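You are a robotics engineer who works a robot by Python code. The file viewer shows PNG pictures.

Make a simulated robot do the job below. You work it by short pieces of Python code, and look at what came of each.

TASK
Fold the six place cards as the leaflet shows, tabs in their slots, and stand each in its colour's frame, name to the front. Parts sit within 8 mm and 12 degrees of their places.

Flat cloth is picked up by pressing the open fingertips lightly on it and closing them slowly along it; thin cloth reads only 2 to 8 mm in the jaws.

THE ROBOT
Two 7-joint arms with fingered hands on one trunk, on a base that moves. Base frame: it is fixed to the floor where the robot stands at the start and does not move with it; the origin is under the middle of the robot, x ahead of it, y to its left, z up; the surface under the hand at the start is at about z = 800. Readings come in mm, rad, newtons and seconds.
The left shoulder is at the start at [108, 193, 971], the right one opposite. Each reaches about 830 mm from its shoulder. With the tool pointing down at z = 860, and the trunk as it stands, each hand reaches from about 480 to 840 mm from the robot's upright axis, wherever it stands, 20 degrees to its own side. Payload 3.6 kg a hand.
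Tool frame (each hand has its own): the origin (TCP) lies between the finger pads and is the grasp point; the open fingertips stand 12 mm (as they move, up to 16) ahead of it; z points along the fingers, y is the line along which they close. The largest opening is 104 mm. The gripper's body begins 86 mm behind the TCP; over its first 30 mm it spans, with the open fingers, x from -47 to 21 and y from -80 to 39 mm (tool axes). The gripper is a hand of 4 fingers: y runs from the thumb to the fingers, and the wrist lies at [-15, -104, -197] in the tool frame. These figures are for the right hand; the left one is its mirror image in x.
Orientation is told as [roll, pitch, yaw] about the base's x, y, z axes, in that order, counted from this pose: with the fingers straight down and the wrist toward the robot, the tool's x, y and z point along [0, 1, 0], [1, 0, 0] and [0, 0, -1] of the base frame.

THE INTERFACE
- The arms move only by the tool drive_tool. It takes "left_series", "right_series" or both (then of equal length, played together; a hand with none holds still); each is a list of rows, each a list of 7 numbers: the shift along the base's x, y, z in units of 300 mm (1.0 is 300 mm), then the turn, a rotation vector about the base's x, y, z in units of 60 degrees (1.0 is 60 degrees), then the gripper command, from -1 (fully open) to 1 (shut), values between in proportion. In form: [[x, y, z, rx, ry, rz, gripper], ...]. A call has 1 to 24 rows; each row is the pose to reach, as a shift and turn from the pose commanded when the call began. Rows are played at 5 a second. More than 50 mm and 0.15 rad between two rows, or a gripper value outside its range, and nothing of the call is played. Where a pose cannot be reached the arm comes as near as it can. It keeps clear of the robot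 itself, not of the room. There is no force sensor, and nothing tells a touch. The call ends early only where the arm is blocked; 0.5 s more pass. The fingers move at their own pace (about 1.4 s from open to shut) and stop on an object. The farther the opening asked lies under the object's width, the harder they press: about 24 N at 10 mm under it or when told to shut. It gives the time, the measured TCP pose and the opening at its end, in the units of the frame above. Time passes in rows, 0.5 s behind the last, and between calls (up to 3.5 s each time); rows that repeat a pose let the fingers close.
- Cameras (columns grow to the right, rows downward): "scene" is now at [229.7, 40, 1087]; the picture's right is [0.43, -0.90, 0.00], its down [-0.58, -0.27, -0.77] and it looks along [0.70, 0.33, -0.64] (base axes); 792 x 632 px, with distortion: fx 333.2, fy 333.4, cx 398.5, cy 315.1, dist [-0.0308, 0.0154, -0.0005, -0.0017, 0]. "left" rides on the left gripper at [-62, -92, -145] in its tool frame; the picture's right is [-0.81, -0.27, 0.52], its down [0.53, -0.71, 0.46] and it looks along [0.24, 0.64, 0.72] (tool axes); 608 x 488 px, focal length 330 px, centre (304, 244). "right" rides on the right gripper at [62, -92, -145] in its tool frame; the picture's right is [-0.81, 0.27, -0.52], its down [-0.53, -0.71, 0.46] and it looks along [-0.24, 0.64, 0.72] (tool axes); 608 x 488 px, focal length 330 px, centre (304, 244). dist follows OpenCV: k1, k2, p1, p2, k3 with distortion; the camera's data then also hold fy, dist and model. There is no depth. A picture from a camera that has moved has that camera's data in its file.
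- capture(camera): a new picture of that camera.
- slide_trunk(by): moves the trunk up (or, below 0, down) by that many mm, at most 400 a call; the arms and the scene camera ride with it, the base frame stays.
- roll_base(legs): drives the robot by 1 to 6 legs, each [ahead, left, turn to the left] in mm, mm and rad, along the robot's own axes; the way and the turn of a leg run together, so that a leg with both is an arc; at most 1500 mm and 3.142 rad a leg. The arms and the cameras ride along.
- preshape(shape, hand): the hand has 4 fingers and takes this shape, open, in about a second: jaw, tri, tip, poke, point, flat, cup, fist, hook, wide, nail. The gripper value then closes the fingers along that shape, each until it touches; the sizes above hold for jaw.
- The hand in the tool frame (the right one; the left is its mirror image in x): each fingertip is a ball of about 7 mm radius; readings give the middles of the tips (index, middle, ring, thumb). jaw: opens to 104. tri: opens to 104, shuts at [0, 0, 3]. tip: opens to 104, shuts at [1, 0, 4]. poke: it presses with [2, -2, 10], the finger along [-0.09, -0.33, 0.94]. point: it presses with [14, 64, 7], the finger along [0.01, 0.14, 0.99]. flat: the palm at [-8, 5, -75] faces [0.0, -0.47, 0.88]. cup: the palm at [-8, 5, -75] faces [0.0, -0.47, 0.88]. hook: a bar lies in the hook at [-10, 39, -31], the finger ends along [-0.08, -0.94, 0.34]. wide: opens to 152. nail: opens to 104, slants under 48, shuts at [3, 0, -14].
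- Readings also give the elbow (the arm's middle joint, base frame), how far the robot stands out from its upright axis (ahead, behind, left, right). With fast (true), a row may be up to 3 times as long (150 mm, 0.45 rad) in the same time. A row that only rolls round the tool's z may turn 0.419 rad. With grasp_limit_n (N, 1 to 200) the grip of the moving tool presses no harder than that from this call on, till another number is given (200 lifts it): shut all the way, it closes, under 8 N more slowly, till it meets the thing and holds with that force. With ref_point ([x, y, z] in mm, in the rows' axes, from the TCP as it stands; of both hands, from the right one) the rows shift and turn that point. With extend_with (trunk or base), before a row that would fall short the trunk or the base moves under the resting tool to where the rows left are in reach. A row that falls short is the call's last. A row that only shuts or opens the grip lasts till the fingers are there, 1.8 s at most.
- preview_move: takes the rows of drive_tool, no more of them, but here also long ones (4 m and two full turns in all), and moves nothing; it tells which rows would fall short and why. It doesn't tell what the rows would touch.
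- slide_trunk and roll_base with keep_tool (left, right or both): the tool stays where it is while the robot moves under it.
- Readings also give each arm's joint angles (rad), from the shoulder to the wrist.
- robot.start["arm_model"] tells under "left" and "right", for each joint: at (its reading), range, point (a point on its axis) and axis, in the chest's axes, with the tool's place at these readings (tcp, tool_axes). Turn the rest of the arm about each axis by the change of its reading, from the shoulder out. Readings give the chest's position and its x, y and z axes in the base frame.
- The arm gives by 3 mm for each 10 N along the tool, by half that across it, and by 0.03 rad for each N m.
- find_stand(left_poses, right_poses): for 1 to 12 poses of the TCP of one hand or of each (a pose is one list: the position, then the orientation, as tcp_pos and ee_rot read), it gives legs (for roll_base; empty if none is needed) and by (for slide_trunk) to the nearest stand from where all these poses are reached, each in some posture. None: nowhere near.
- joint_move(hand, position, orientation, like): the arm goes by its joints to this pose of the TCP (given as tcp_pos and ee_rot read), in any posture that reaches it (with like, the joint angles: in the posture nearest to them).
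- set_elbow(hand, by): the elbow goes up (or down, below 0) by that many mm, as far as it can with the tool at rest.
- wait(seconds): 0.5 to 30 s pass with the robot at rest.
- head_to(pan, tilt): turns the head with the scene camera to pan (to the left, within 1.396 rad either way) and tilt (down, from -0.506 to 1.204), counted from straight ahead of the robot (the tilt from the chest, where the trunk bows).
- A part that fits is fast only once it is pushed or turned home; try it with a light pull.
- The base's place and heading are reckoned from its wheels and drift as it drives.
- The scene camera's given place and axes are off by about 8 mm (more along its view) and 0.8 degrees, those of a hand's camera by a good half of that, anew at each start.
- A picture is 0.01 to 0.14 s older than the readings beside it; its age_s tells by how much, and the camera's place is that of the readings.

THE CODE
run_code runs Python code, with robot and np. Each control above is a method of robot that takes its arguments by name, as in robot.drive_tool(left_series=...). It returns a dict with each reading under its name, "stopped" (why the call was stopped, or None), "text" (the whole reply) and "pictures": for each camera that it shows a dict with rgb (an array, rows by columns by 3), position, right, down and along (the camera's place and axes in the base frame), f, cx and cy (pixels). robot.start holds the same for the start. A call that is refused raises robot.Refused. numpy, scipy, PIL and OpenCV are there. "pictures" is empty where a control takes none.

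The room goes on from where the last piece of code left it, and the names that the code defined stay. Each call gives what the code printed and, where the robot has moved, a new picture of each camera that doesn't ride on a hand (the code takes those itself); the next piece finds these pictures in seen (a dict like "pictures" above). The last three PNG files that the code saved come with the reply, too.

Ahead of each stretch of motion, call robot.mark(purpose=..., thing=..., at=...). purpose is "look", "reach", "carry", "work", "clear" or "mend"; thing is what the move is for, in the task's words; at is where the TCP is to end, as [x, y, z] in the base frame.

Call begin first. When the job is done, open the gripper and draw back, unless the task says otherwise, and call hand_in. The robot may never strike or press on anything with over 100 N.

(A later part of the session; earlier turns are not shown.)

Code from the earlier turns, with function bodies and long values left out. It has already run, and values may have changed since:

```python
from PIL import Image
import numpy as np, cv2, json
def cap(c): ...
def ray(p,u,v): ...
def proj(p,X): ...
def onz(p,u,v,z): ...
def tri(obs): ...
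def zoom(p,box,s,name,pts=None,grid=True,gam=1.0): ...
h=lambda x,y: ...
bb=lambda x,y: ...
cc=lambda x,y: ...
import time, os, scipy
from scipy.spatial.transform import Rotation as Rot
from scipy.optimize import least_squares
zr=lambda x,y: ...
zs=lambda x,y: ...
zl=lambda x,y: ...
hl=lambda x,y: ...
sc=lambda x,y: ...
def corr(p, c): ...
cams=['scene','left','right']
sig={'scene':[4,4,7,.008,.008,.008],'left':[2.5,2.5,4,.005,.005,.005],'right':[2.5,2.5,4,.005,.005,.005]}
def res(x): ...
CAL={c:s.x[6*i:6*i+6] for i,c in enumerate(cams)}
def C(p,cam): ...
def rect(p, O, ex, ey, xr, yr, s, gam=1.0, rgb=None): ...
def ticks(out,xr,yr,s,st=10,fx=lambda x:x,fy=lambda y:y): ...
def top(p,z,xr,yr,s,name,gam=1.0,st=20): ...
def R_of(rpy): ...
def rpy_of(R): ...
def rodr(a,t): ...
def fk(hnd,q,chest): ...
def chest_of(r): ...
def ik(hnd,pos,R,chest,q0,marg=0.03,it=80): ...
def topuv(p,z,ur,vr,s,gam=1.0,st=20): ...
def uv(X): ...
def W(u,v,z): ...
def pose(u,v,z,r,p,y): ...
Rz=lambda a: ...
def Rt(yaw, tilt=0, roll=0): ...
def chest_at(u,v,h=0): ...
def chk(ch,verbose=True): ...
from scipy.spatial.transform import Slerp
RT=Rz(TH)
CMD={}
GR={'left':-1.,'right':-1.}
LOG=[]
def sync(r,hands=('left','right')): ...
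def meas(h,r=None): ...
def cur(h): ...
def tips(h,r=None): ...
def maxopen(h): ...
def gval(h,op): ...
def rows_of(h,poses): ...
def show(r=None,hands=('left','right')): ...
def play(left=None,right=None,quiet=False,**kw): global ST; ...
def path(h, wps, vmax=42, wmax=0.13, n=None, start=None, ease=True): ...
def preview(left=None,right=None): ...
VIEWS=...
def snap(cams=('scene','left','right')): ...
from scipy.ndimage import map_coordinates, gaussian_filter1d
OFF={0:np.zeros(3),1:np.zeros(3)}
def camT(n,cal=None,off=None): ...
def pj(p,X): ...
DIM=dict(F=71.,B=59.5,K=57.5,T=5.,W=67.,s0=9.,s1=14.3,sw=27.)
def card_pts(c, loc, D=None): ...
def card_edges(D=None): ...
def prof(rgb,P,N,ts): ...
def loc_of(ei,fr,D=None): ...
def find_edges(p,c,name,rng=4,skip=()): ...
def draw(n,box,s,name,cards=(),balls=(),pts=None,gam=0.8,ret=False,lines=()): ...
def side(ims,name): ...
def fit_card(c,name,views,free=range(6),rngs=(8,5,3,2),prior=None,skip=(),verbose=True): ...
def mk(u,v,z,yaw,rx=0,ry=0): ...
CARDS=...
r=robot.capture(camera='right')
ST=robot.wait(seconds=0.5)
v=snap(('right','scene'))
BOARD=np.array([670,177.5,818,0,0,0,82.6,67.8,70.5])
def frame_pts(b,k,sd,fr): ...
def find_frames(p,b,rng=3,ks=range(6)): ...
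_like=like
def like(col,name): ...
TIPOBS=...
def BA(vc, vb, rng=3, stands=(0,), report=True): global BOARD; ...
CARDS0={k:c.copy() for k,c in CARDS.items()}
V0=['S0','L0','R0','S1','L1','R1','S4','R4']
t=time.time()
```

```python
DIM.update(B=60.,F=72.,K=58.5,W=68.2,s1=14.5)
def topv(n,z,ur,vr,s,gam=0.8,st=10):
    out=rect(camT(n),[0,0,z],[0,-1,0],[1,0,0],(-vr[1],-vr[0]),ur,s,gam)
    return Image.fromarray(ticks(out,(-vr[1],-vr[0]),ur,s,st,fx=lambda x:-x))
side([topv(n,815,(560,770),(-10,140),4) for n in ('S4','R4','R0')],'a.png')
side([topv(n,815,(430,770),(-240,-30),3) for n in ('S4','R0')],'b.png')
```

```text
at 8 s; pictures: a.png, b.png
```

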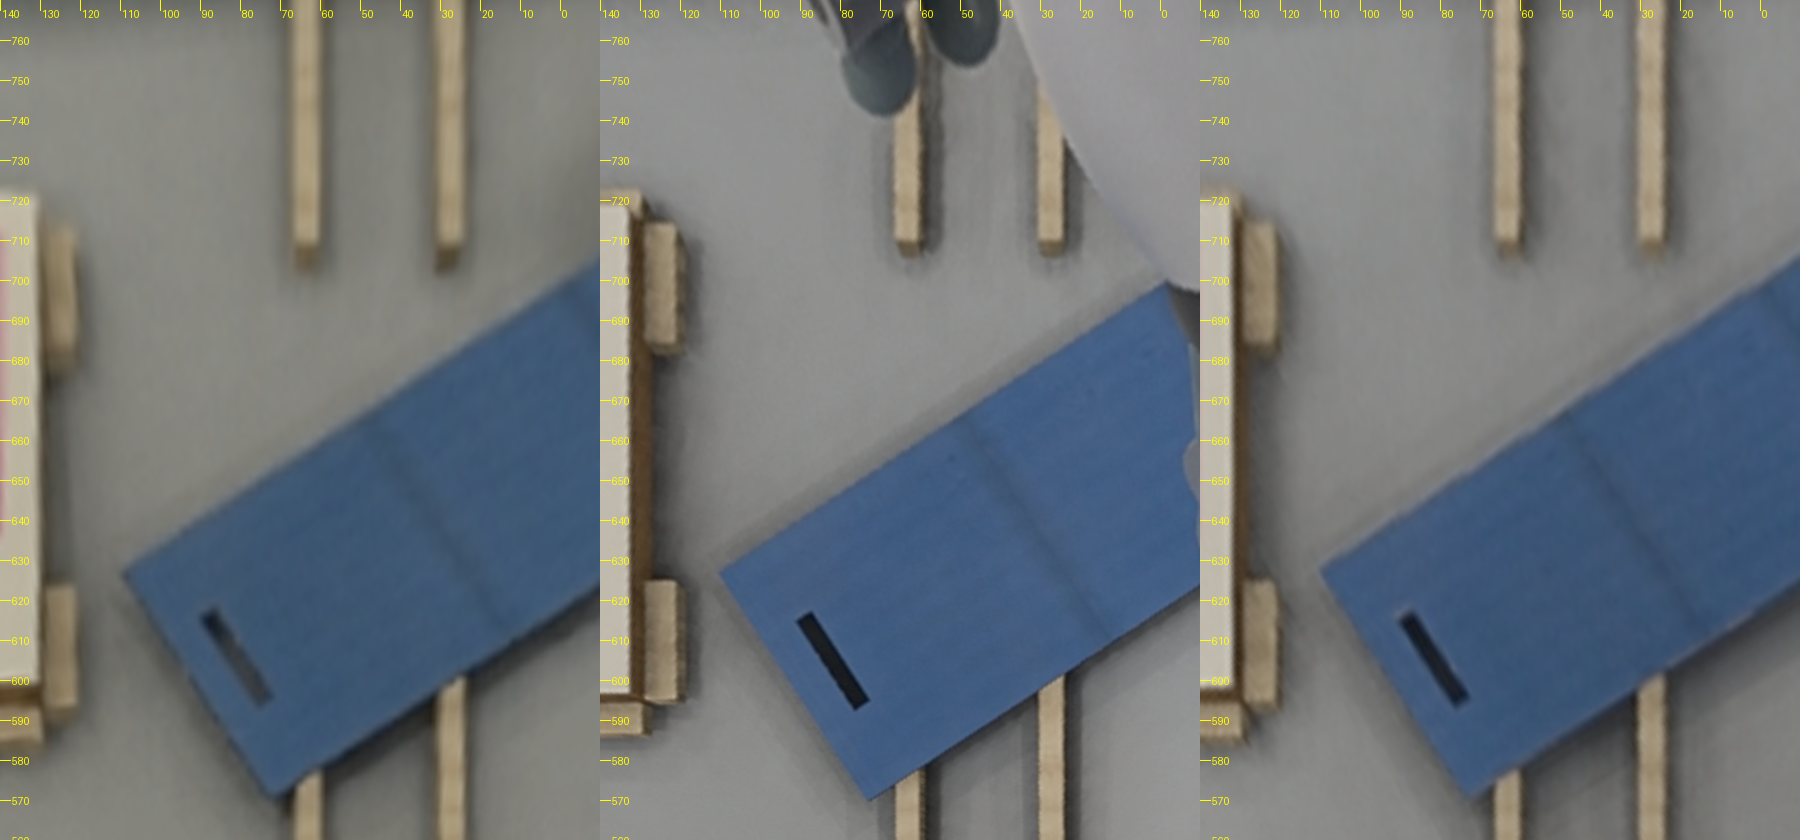

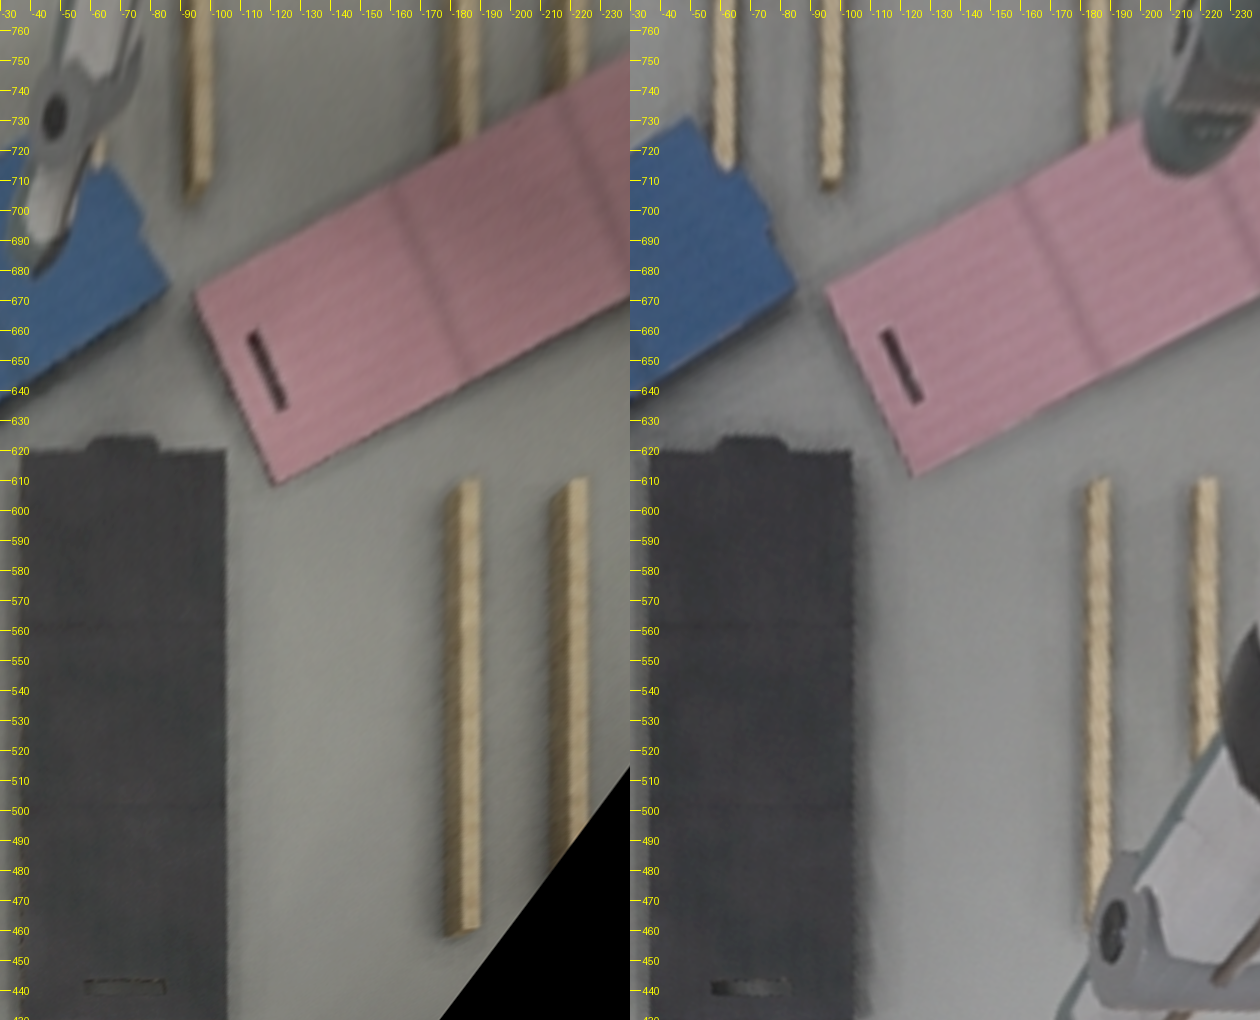

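```python
def resync(h,rot=True):
    p=np.array(ST[h+'_tcp_pos'],float);CMD[h]=(p,R_of(ST[h+'_ee_rot']) if rot else CMD[h][1])
_play=play
def play(left=None,right=None,quiet=False,**kw):
    global ST
    P={h:list(s) for h,s in (('left',left),('right',right)) if s is not None}
    n=max(len(s) for s in P.values())
    for s in P.values(): s+= [s[-1]]*(n-len(s))
    for i in range(0,n,24):
        a={h+'_series':rows_of(h,s[i:i+24]) for h,s in P.items()}
        r=robot.drive_tool(**a,**kw);ST=r;LOG.append(r['text'])
        for h,s in P.items():
            p,R,g=s[i:i+24][-1];CMD[h]=(RT@p,RT@R);GR[h]=g
        extra={k:v for k,v in r.items() if k not in robot.start and k!='pictures' and 'allow a turn' not in k}
        if r['stopped'] or extra:
            print('STOPPED/EXTRA',r['stopped'],extra)
            if r['stopped']: show(r);raise RuntimeError('stopped')
    if not quiet: show(r,tuple(P))
    return r
resync('right',rot=False)
robot.mark(purpose='reach',thing='blue place card',at=list(W(647.1,16.1,822)))
g=gval('right',83)
play(right=path('right',[((647.1,16.1,845),Rt(33.3),g),((647.1,16.1,823),Rt(33.3),g)],vmax=18))
v=snap(('right','scene'))
side([draw(v['right'],(130,170,420,460),3,None,[CARDS0['blue']],tips('right'),ret=True),draw(v['scene'],(420,250,580,400),5.5,None,[CARDS0['blue']],tips('right'),ret=True)],'a.png')
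```

```text
right tcp [646.6  16.  825.2] err [-0.5 -0.1  2.2] rot err [-0.1 -0.1  0.2] open 85.7 tri elbow [ 445. -306.  955.] q [ 2.17  0.74 -1.29  1.96  1.21 -1.28  0.65]
   tips [[681.8, 48.7, 821.0], [691.9, 35.1, 821.1], [654.1, -8.4, 880.6], [605.8, -11.0, 822.3]]  tool [[7.9, 47.4, 4.2], [-9.1, 48.3, 4.2], [-24.7, -7.2, -55.3], [-0.1, -48.9, 2.9]]
{'right': 'R5', 'scene': 'S5'}
at 9 s; pictures: scene, a.png
```

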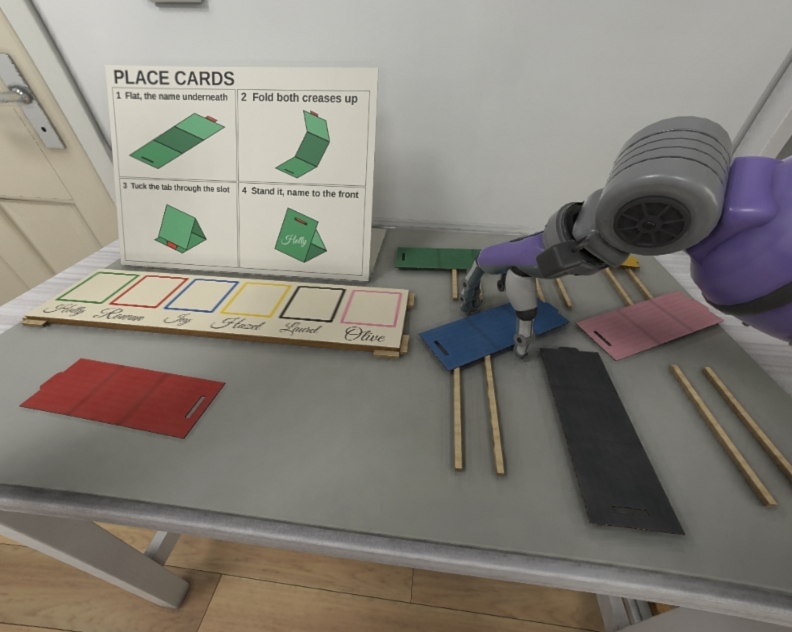

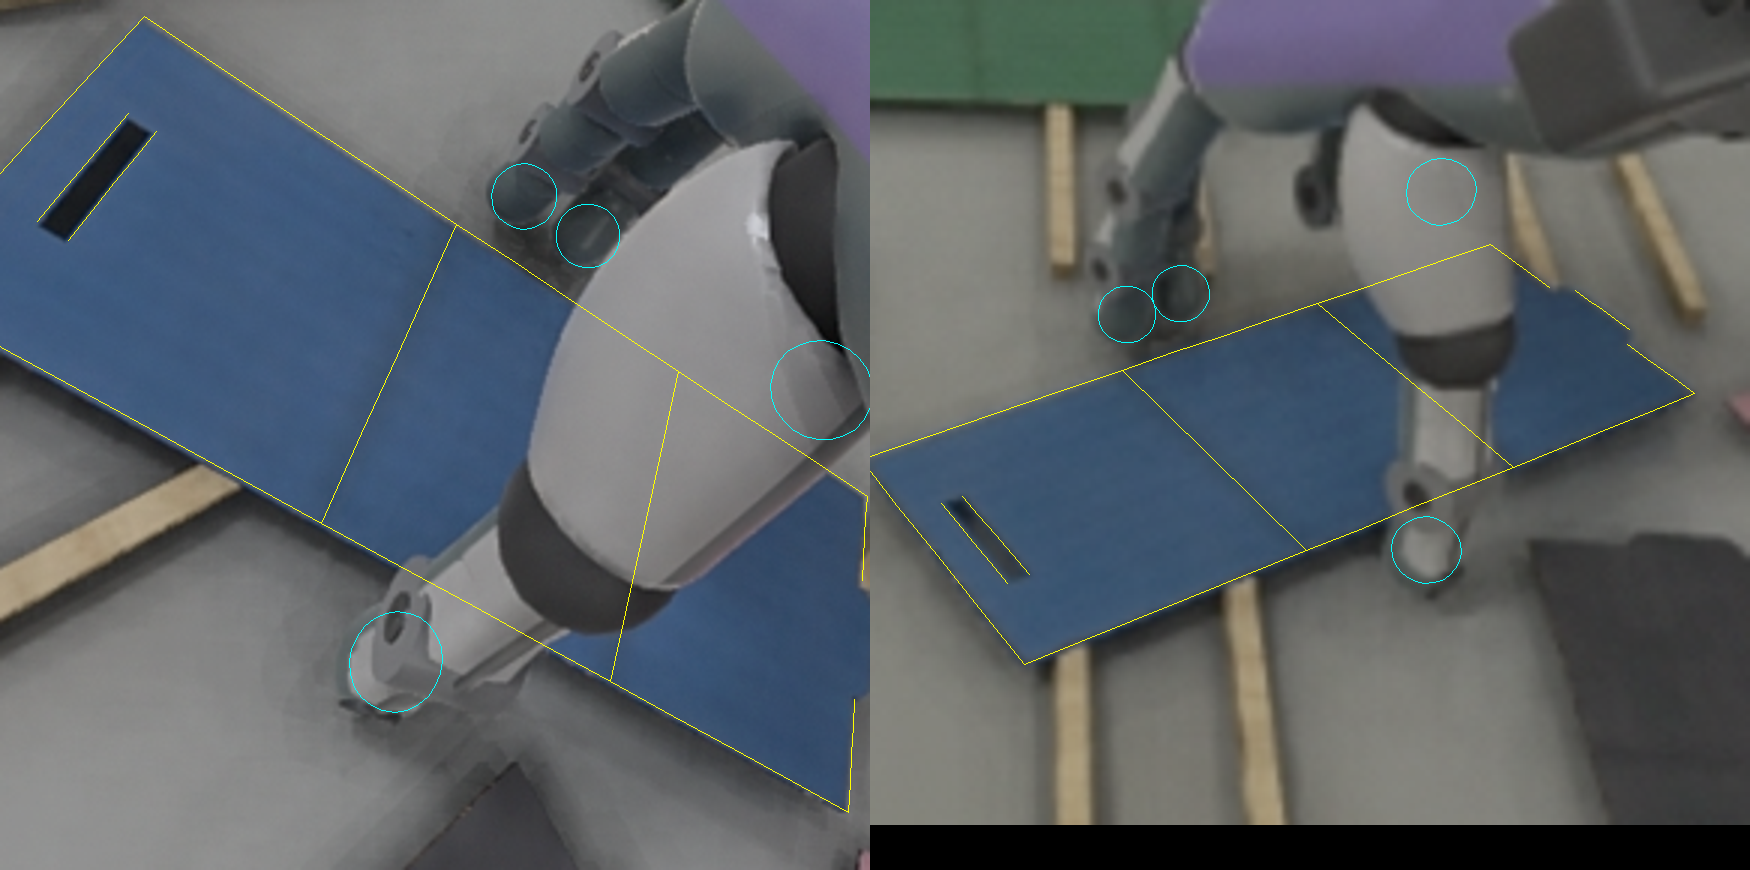

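```python
def camtool(n):
    v=VIEWS[n];h=v['cam'];p,R=meas(h,v['r']);P=v['p']
    return R.T@(RT.T@P['position']-p), R.T@RT.T@np.stack([P['right'],P['down'],P['along']],1)
for n in ('R1','R4','R5'): print(n,camtool(n)[0],VIEWS[n]['p']['age_s'])
r=robot.capture(camera='right');print({k:v for k,v in r.items() if k!='pictures'})
fit_card(CARDS0['blue'],'blue',['R5']);fit_card(CARDS0['blue'],'blue',['R5','S5']);
draw('S5',(500,320,545,370),20,'a.png',[],tips('right'),gam=0.7)
draw('R5',(220,340,320,440),10,'b.png',[],tips('right'),gam=0.7)
```

```text
R1 [  62.271  -90.749 -145.3  ] 0.035
R4 [  61.704  -90.9   -145.977] 0.047
R5 [  62.34   -92.211 -145.38 ] 0.029
{'stopped': None, 'text': 'taken', 'taken': ''}
blue [653.3   6.  815.8] rot [ -0.1   0.2 -56.7] F,K [0. 0.] {'R5': 98} med res 0.10
blue [653.2   5.7 816.3] rot [ -0.2   0.6 -56.5] F,K [0. 0.] {'R5': 99, 'S5': 101} med res 0.18
at 9 s; pictures: a.png, b.png
```

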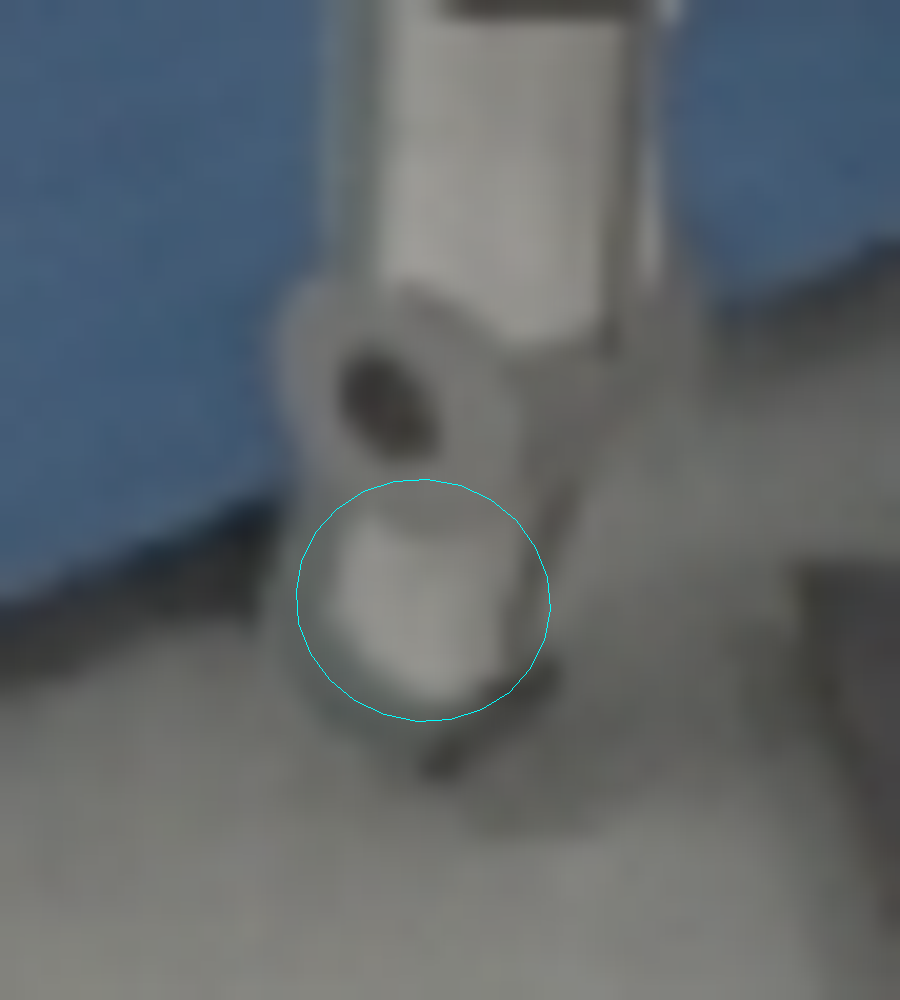

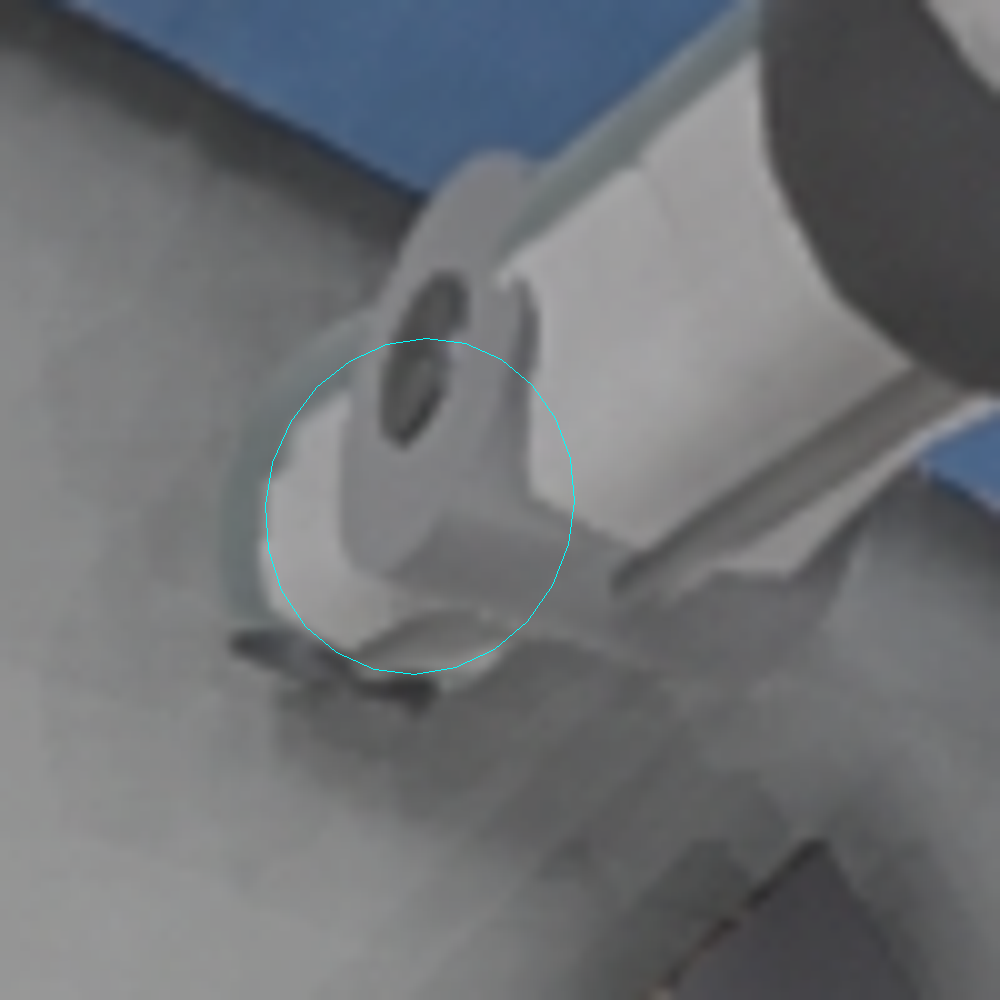

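```python
play(right=[(np.array([647.1,16.1,820.]),Rt(33.3),g)]*2)
v=snap(('right','scene'))
side([draw(v['scene'],(500,320,545,370),16,None,[],tips('right'),gam=0.7,ret=True),draw(v['right'],(220,340,320,440),8,None,[],tips('right'),gam=0.7,ret=True)],'a.png')
fit_card(CARDS0['blue'],'blue',[v['right']]);
```

```text
right tcp [645.8  17.1 822.3] err [-1.3  1.   2.3] rot err [-0.1 -0.1  0.2] open 85.7 tri elbow [ 443. -304.  956.] q [ 2.17  0.74 -1.29  1.97  1.21 -1.28  0.65]
   tips [[681.0, 49.9, 818.1], [691.1, 36.2, 818.2], [653.3, -7.3, 877.7], [605.1, -9.9, 819.4]]  tool [[7.9, 47.4, 4.2], [-9.1, 48.3, 4.2], [-24.7, -7.2, -55.3], [-0.1, -48.9, 2.9]]
{'right': 'R6', 'scene': 'S6'}
blue [653.9   6.  815.8] rot [ -0.1   0.1 -56.7] F,K [0. 0.] {'R6': 97} med res 0.08
at 10 s; pictures: scene, a.png
```

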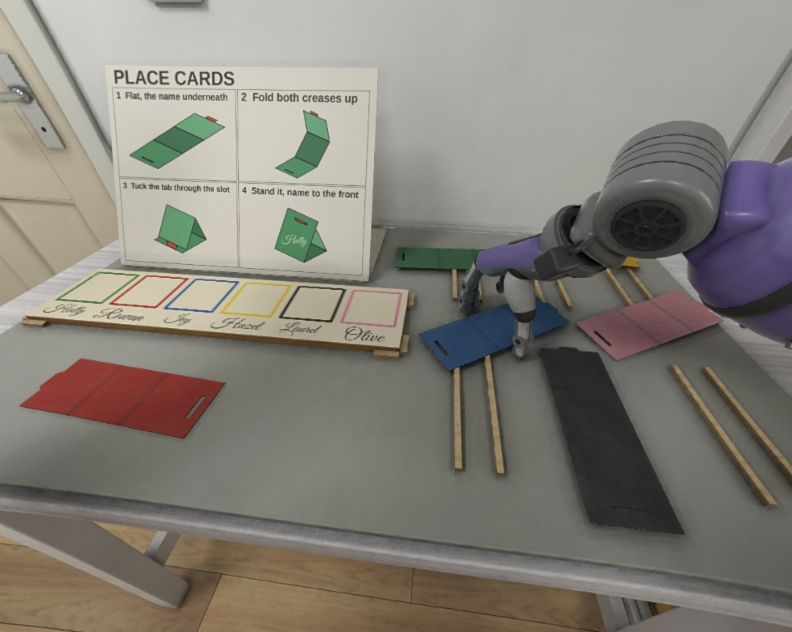

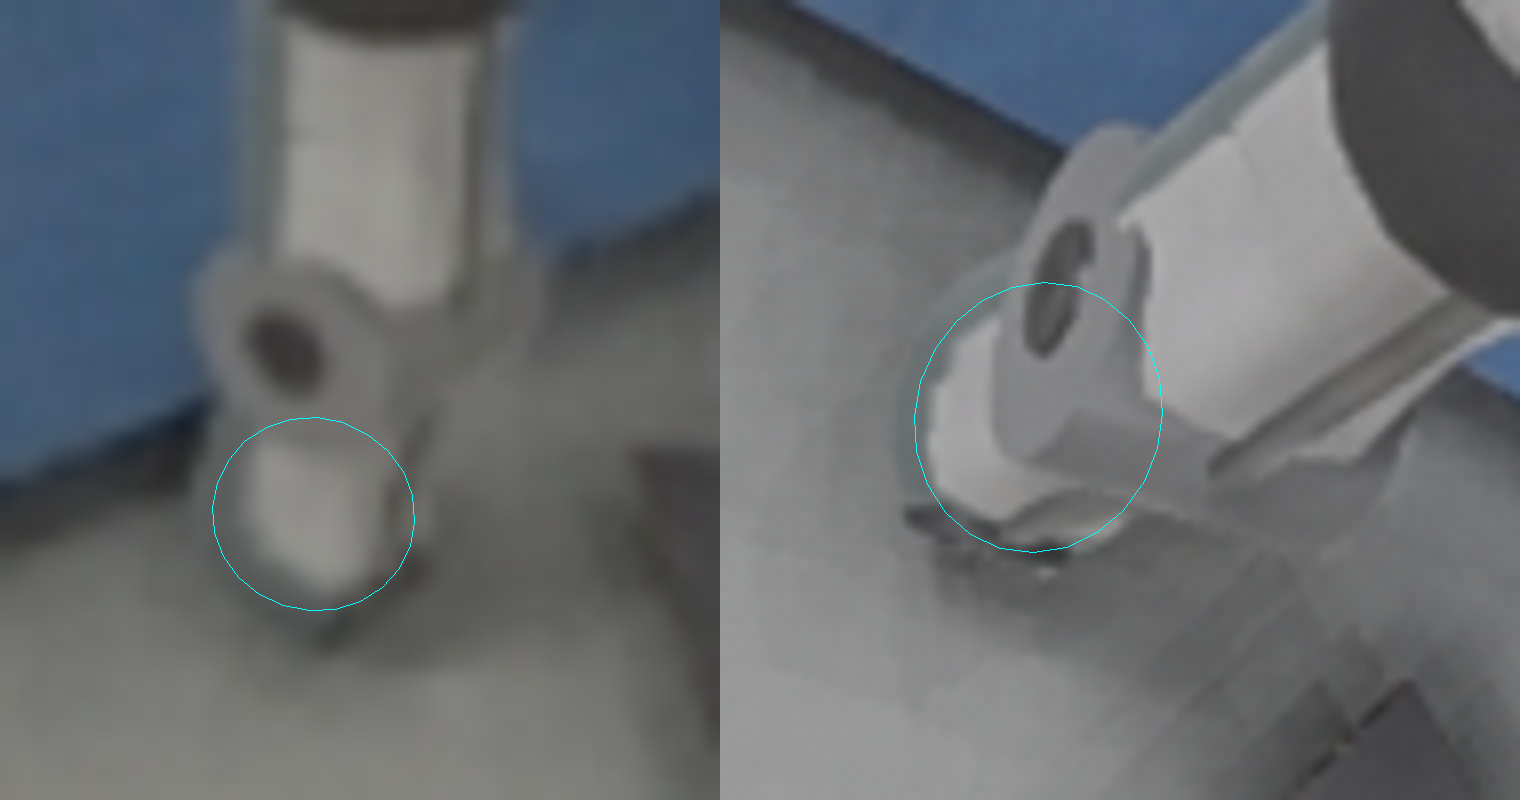

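```python
p=np.array([647.1,16.1,818.5])
play(right=[(p,Rt(33.3),g),(p,Rt(33.3),g)]+[(p,Rt(33.3),gval('right',50))]*4,grasp_limit_n=6)
v=snap(('right','scene'))
side([draw(v['right'],(130,170,420,460),3,None,[CARDS0['blue']],tips('right'),ret=True),draw(v['scene'],(420,250,580,400),5.5,None,[CARDS0['blue']],tips('right'),ret=True)],'a.png')
fit_card(CARDS0['blue'],'blue',[v['right']]);
```

```text
right tcp [645.8  18.8 821.6] err [-1.3  2.7  3.1] rot err [-0.  -0.2  0.2] open 66.5 tri elbow [ 446. -304.  951.] q [ 2.16  0.74 -1.29  1.97  1.2  -1.27  0.65]
   tips [[672.7, 48.3, 817.9], [683.0, 31.6, 818.8], [652.9, -5.9, 884.7], [610.9, -3.8, 818.6]]  tool [[9.8, 38.8, 3.8], [-9.8, 38.1, 2.9], [-24.7, -7.5, -63.0], [0.4, -41.5, 2.9]]
{'right': 'R7', 'scene': 'S7'}
blue [653.2   6.2 816.2] rot [ -0.1   0.1 -57.3] F,K [0. 0.] {'R7': 98} med res 0.11
at 12 s; pictures: scene, a.png
```

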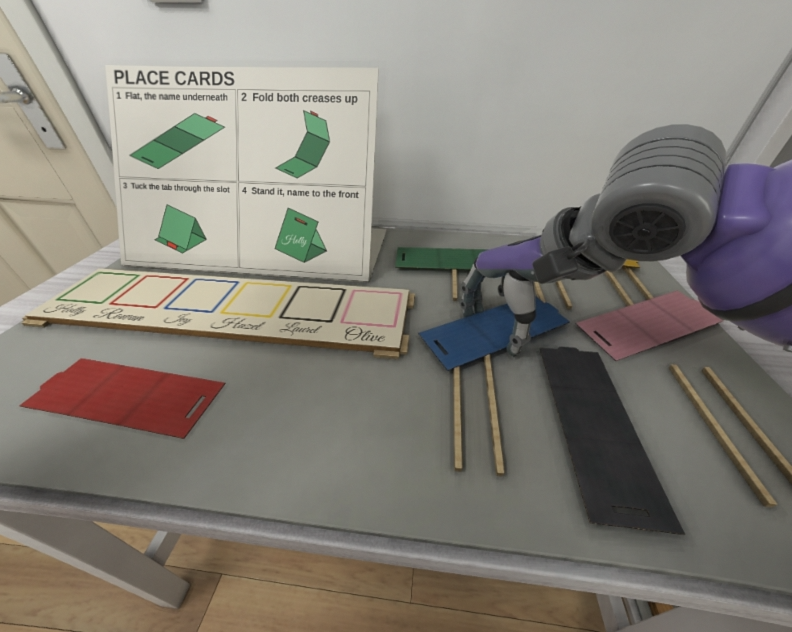

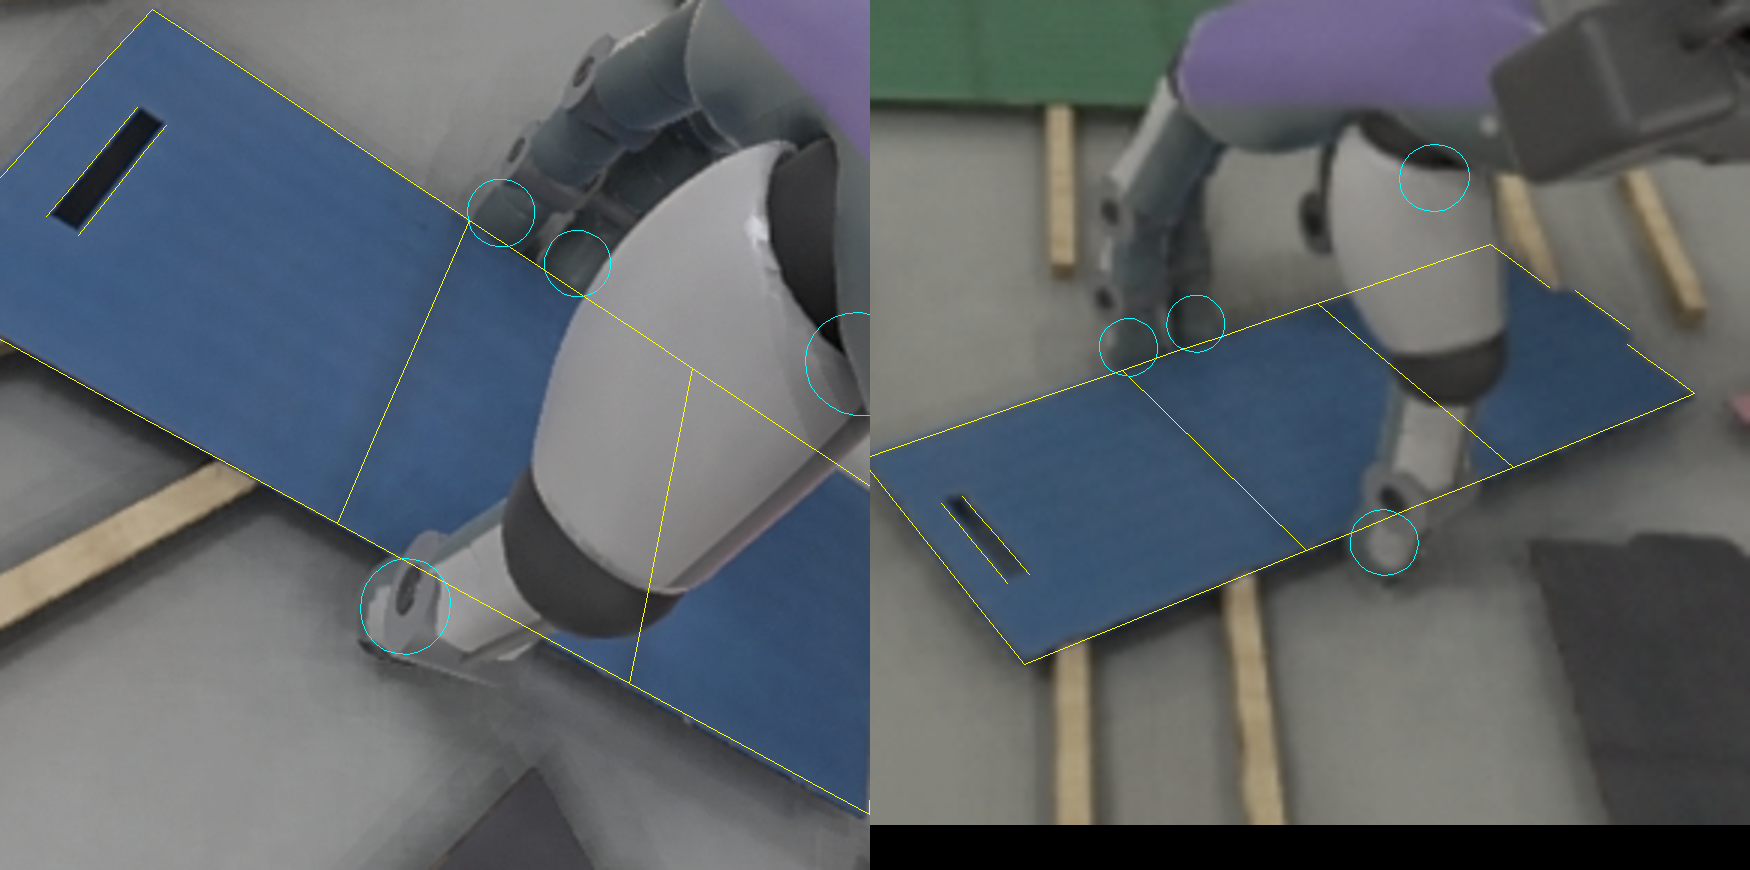

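```python
def rel(h,c):
    p,R=cur(h);return R.T@(c[:3]-p),R.T@Rot.from_rotvec(c[3:6]).as_matrix()
def tcp_for(rl,pos,yaw=0,Rc_=None):
    Rc_=Rz(np.radians(yaw)) if Rc_ is None else Rc_;R=Rc_@rl[1].T;return np.array(pos,float)-R@rl[0],R
def card_from(h,rl,f=0,k=0):
    p,R=cur(h);return np.r_[p+R@rl[0],Rot.from_matrix(R@rl[1]).as_rotvec(),f,k]
cb=mk(653.3,6.2,816.1,-57.3);rl=rel('right',cb)
JIG=np.array([665.,54,816.2])
pt,Rj=tcp_for(rl,JIG);g=GR['right'];p0,R0c=cur('right')
robot.mark(purpose='carry',thing='blue place card',at=list(W(*pt)))
mid=Slerp([0,1],Rot.from_matrix([R0c,Rj]))
play(right=path('right',[(p0+[0,0,10],R0c,g),((p0+pt)/2+[0,0,16],mid(.5).as_matrix(),g),(pt+[0,0,10],Rj,g),(pt+[0,0,4],Rj,g)],vmax=10,wmax=0.12))
v=snap(('right','scene'))
cb=fit_card(card_from('right',rl),'blue',[v['right'],v['scene']],free=range(8))
side([draw(v['right'],(0,100,480,488),2,None,[cb],tips('right'),ret=True),draw(v['scene'],(380,230,560,410),4.3,None,[cb],tips('right'),ret=True)],'a.png')
```

```text
right tcp [653.1  55.9 824.1] err [-0.2  1.8  1.5] rot err [-0.1  0.1 -0.1] open 66.6 tri elbow [ 478. -248.  940.] q [ 2.12  0.52 -1.19  1.48  1.81 -1.35 -0.65]
   tips [[643.0, 94.6, 820.2], [662.6, 94.1, 821.1], [677.9, 53.2, 890.3], [653.0, 14.4, 821.3]]  tool [[9.8, 38.8, 3.8], [-9.8, 38.1, 2.9], [-24.7, -3.0, -66.2], [0.4, -41.5, 2.9]]
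{'right': 'R8', 'scene': 'S8'}
blue [665.9  54.9 820.3] rot [-1.1  0.1 -0.1] F,K [ 0.7 -1.5] {'R8': 96, 'S8': 102} med res 0.21
at 14 s; pictures: scene, a.png
```

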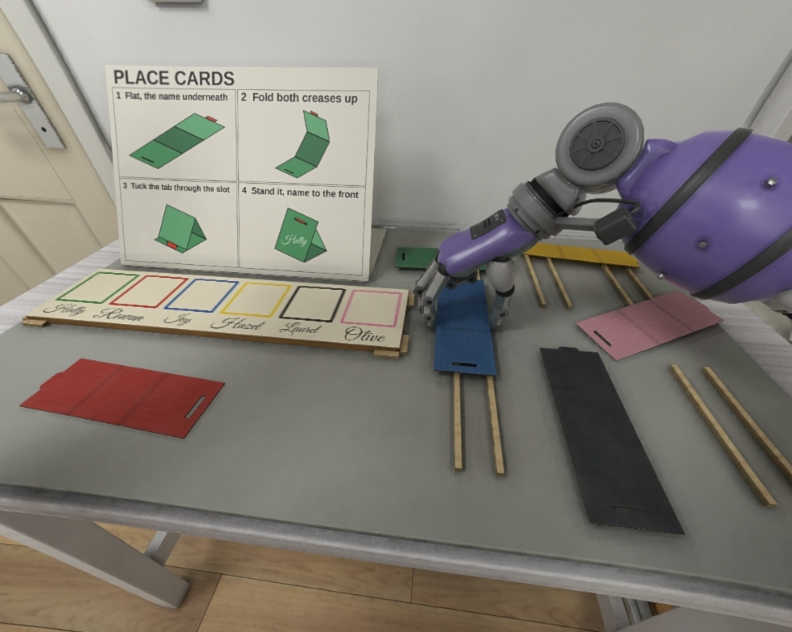

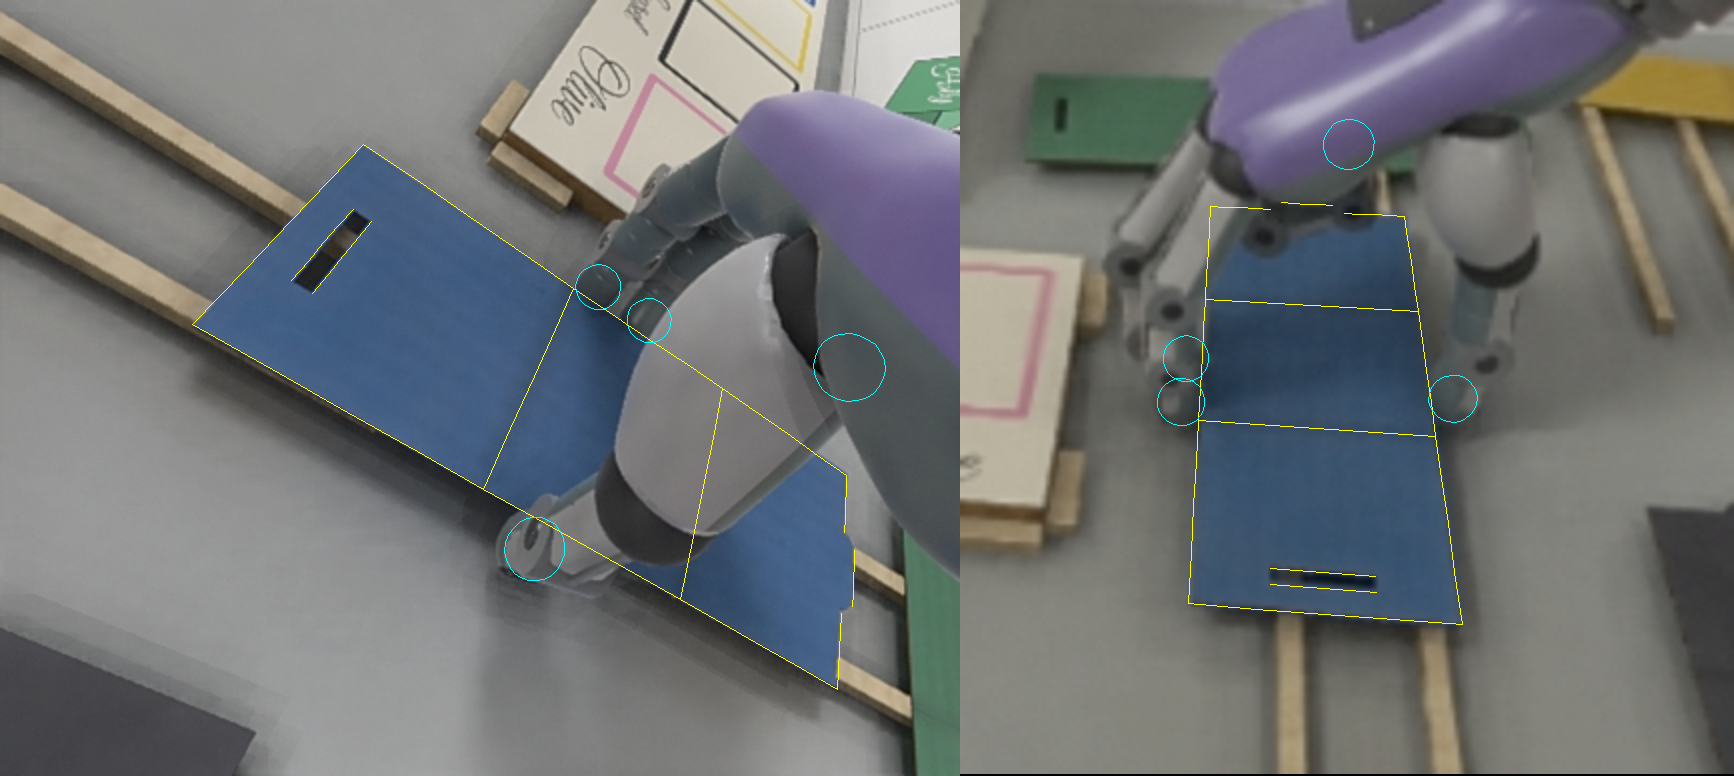

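```python
pt=pt+[-0.6,-0.6,0]
go=gval('right',84)
play(right=[(pt+[0,0,1.5],Rj,g),(pt,Rj,g),(pt,Rj,go),(pt,Rj,go)],quiet=True)
robot.mark(purpose='reach',thing='blue place card',at=list(W(*(np.array([665,28,818])-Rt(90,15)@[14,64,0]))))
RH=Rt(90,15);ph=np.array([665,28,855])-RH@[14,64,0]
play(right=path('right',[(pt+[0,0,25],Rj,go),(ph+[0,10,20],RH,-1)],vmax=25),quiet=True)
ST=robot.preshape(shape='point',hand='right');GR['right']=-1.
show(hands=('right',))
v=snap(('right','scene'))
cb=fit_card(mk(*JIG,0),'blue',[v['right'],v['scene']],free=range(8))
side([draw(v['right'],(0,100,480,488),2,None,[cb],tips('right'),ret=True),draw(v['scene'],(400,130,700,410),3,None,[cb],tips('right'),ret=True)],'a.png')
```

```text
right tcp [679.3 -21.7 858.4] err [ 0.3  2.1 -0. ] rot err [-0.2 -0.1 -0. ] open 0.0 point elbow [ 448. -293.  929.] q [ 2.03  0.67 -1.    1.34  2.02 -1.4  -0.94]
   tips [[665.0, 39.3, 873.2], [688.9, -42.5, 910.0], [703.8, -46.4, 913.0], [660.3, 3.0, 892.8]]  tool [[14.2, 62.8, 1.3], [-9.7, -6.9, -55.2], [-24.6, -9.9, -59.1], [18.9, 32.7, -27.0]]
{'right': 'R9', 'scene': 'S9'}
blue [665.2  52.  816.1] rot [-0.2 -0.4 -0.4] F,K [ 1.  -0.1] {'R9': 96, 'S9': 117} med res 0.13
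at 20 s; pictures: scene, a.png
```

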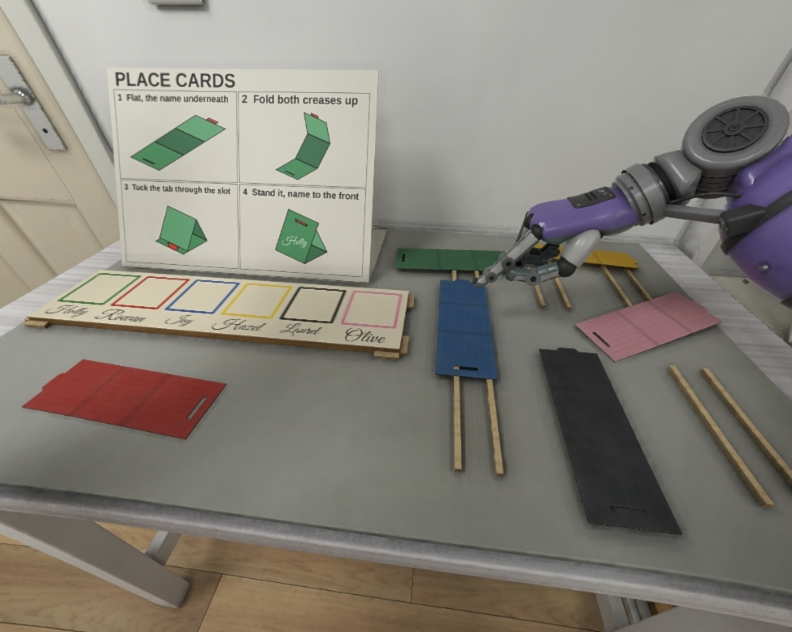

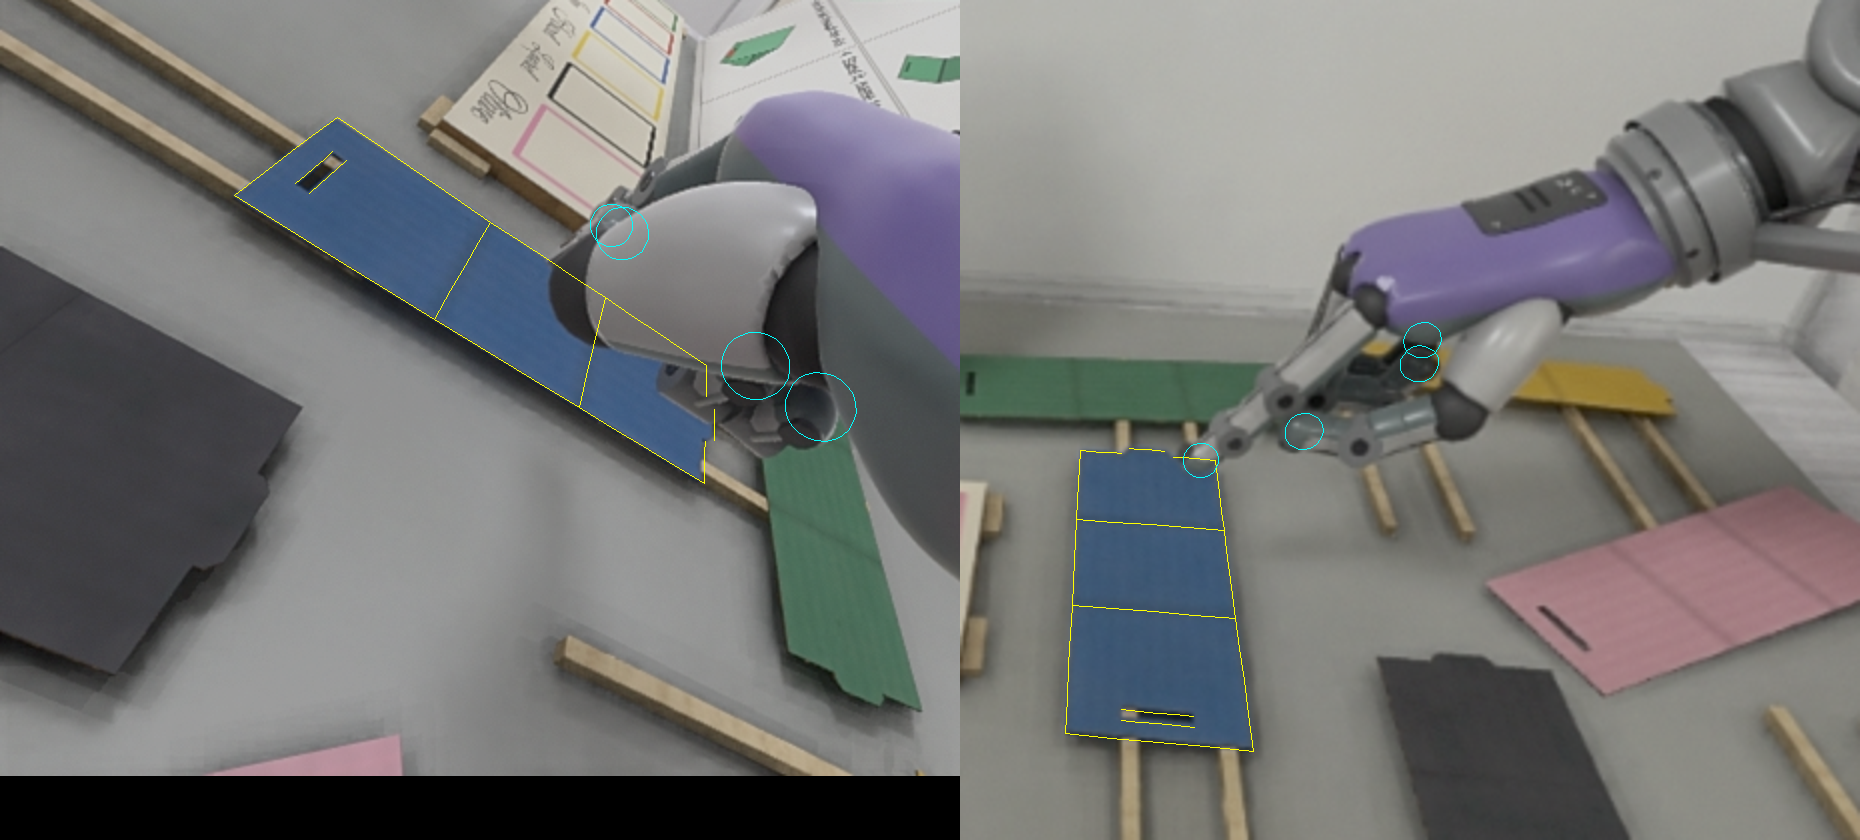

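```python
def sidev(n,u,vr,zr_,s,gam=0.8,st=10):
    out=rect(camT(n),[u,0,0],[0,-1,0],[0,0,1],(-vr[1],-vr[0]),zr_,s,gam)
    return Image.fromarray(ticks(out,(-vr[1],-vr[0]),zr_,s,st,fx=lambda x:-x))
side([sidev('S9',658,(-130,70),(840,1000),5),sidev('S8',650,(-20,130),(800,960),5)],'a.png')
```

```text
at 20 s; pictures: a.png
```

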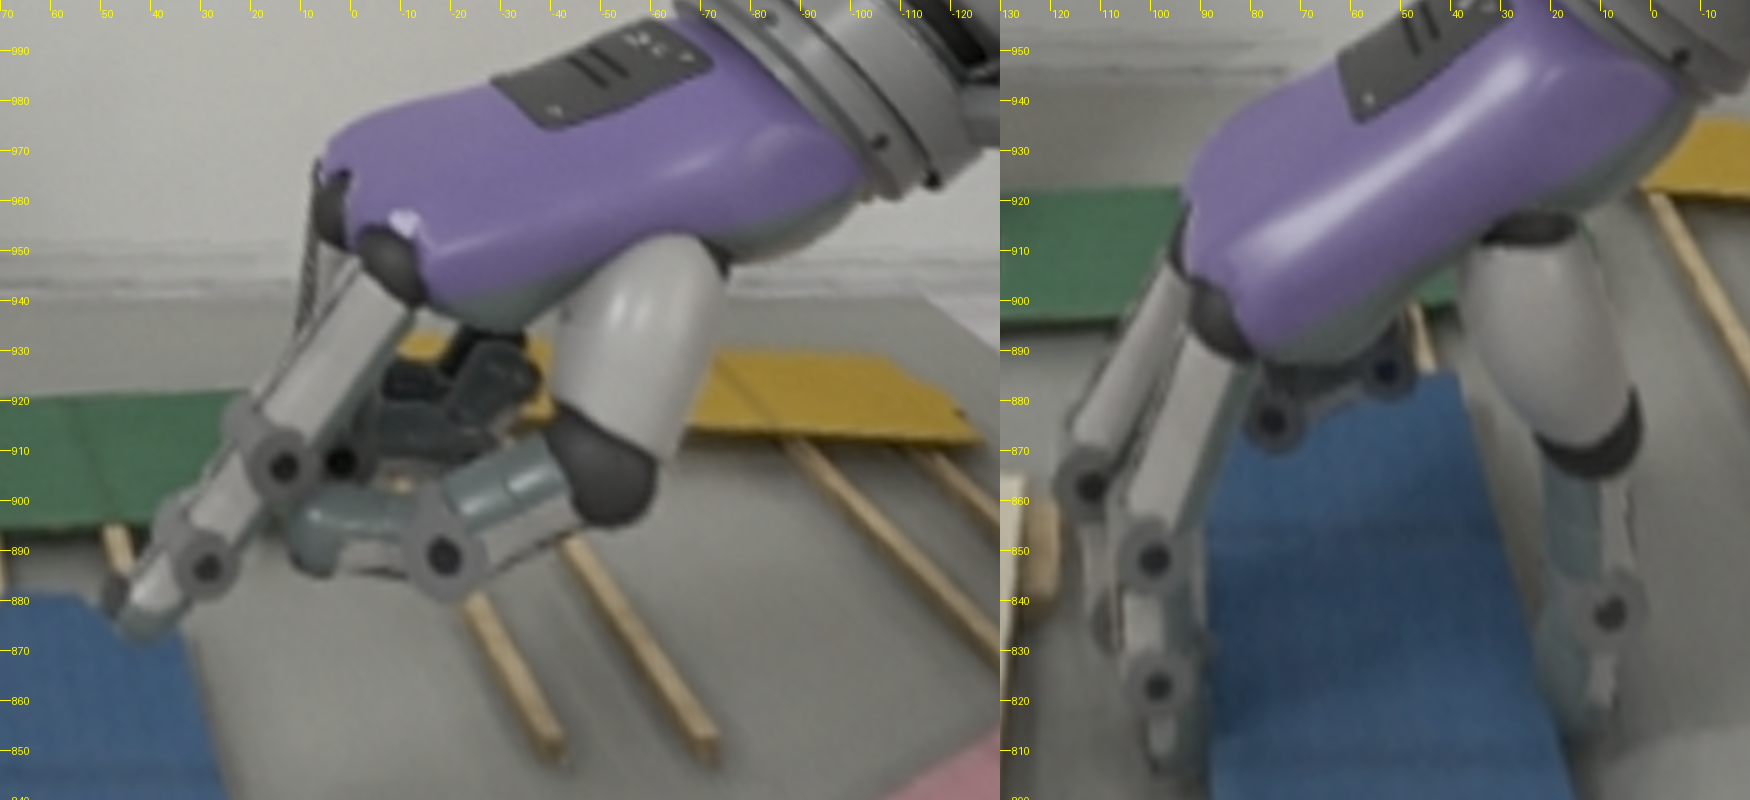

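```python
def nudge(h,d): CMD[h]=(CMD[h][0]+RT@np.array(d,float),CMD[h][1])
nudge('right',[0,1.8,0.8])
TIPH=np.array([14.2,62.8,1.3])
hp=lambda u,v,z:np.array([u,v,z],float)-RH@TIPH
robot.mark(purpose='work',thing='blue place card',at=list(W(*hp(665,29,817))))
s=path('right',[(hp(665,29,840),RH,-1),(hp(665,29,827),RH,-1)],vmax=18,ease=False)+[(hp(665,29,z),RH,-1) for z in (823,820,817.5,817)]
play(right=s)
v=snap(('right','scene'))
cb=fit_card(np.r_[665,52,811,0,0,0,.2,.33],'blue',[v['right'],v['scene']],free=range(8),rngs=(10,6,3,2))
side([draw(v['right'],(0,100,480,488),2,None,[cb],tips('right'),ret=True),draw(v['scene'],(400,230,580,410),4.3,None,[cb],tips('right'),ret=True)],'a.png')
```

```text
right tcp [678.8 -30.5 801.7] err [-0.4  1.5 -0.3] rot err [0.  0.  0.1] open 96.0 point elbow [ 440. -302.  903.] q [ 1.93  0.71 -1.02  1.35  2.02 -1.34 -1.03]
   tips [[664.0, 31.2, 821.2], [688.9, -51.9, 854.7], [703.7, -56.4, 860.5], [661.2, -7.0, 836.3]]  tool [[14.7, 64.7, -2.8], [-10.1, -7.0, -56.7], [-24.9, -9.8, -63.5], [17.6, 31.7, -27.3]]
{'right': 'R10', 'scene': 'S10'}
blue [665.8  53.3 815. ] rot [-0.  -0.8 -0.2] F,K [5.1 3.2] {'R10': 70, 'S10': 116} med res 0.14
at 22 s; pictures: scene, a.png
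```

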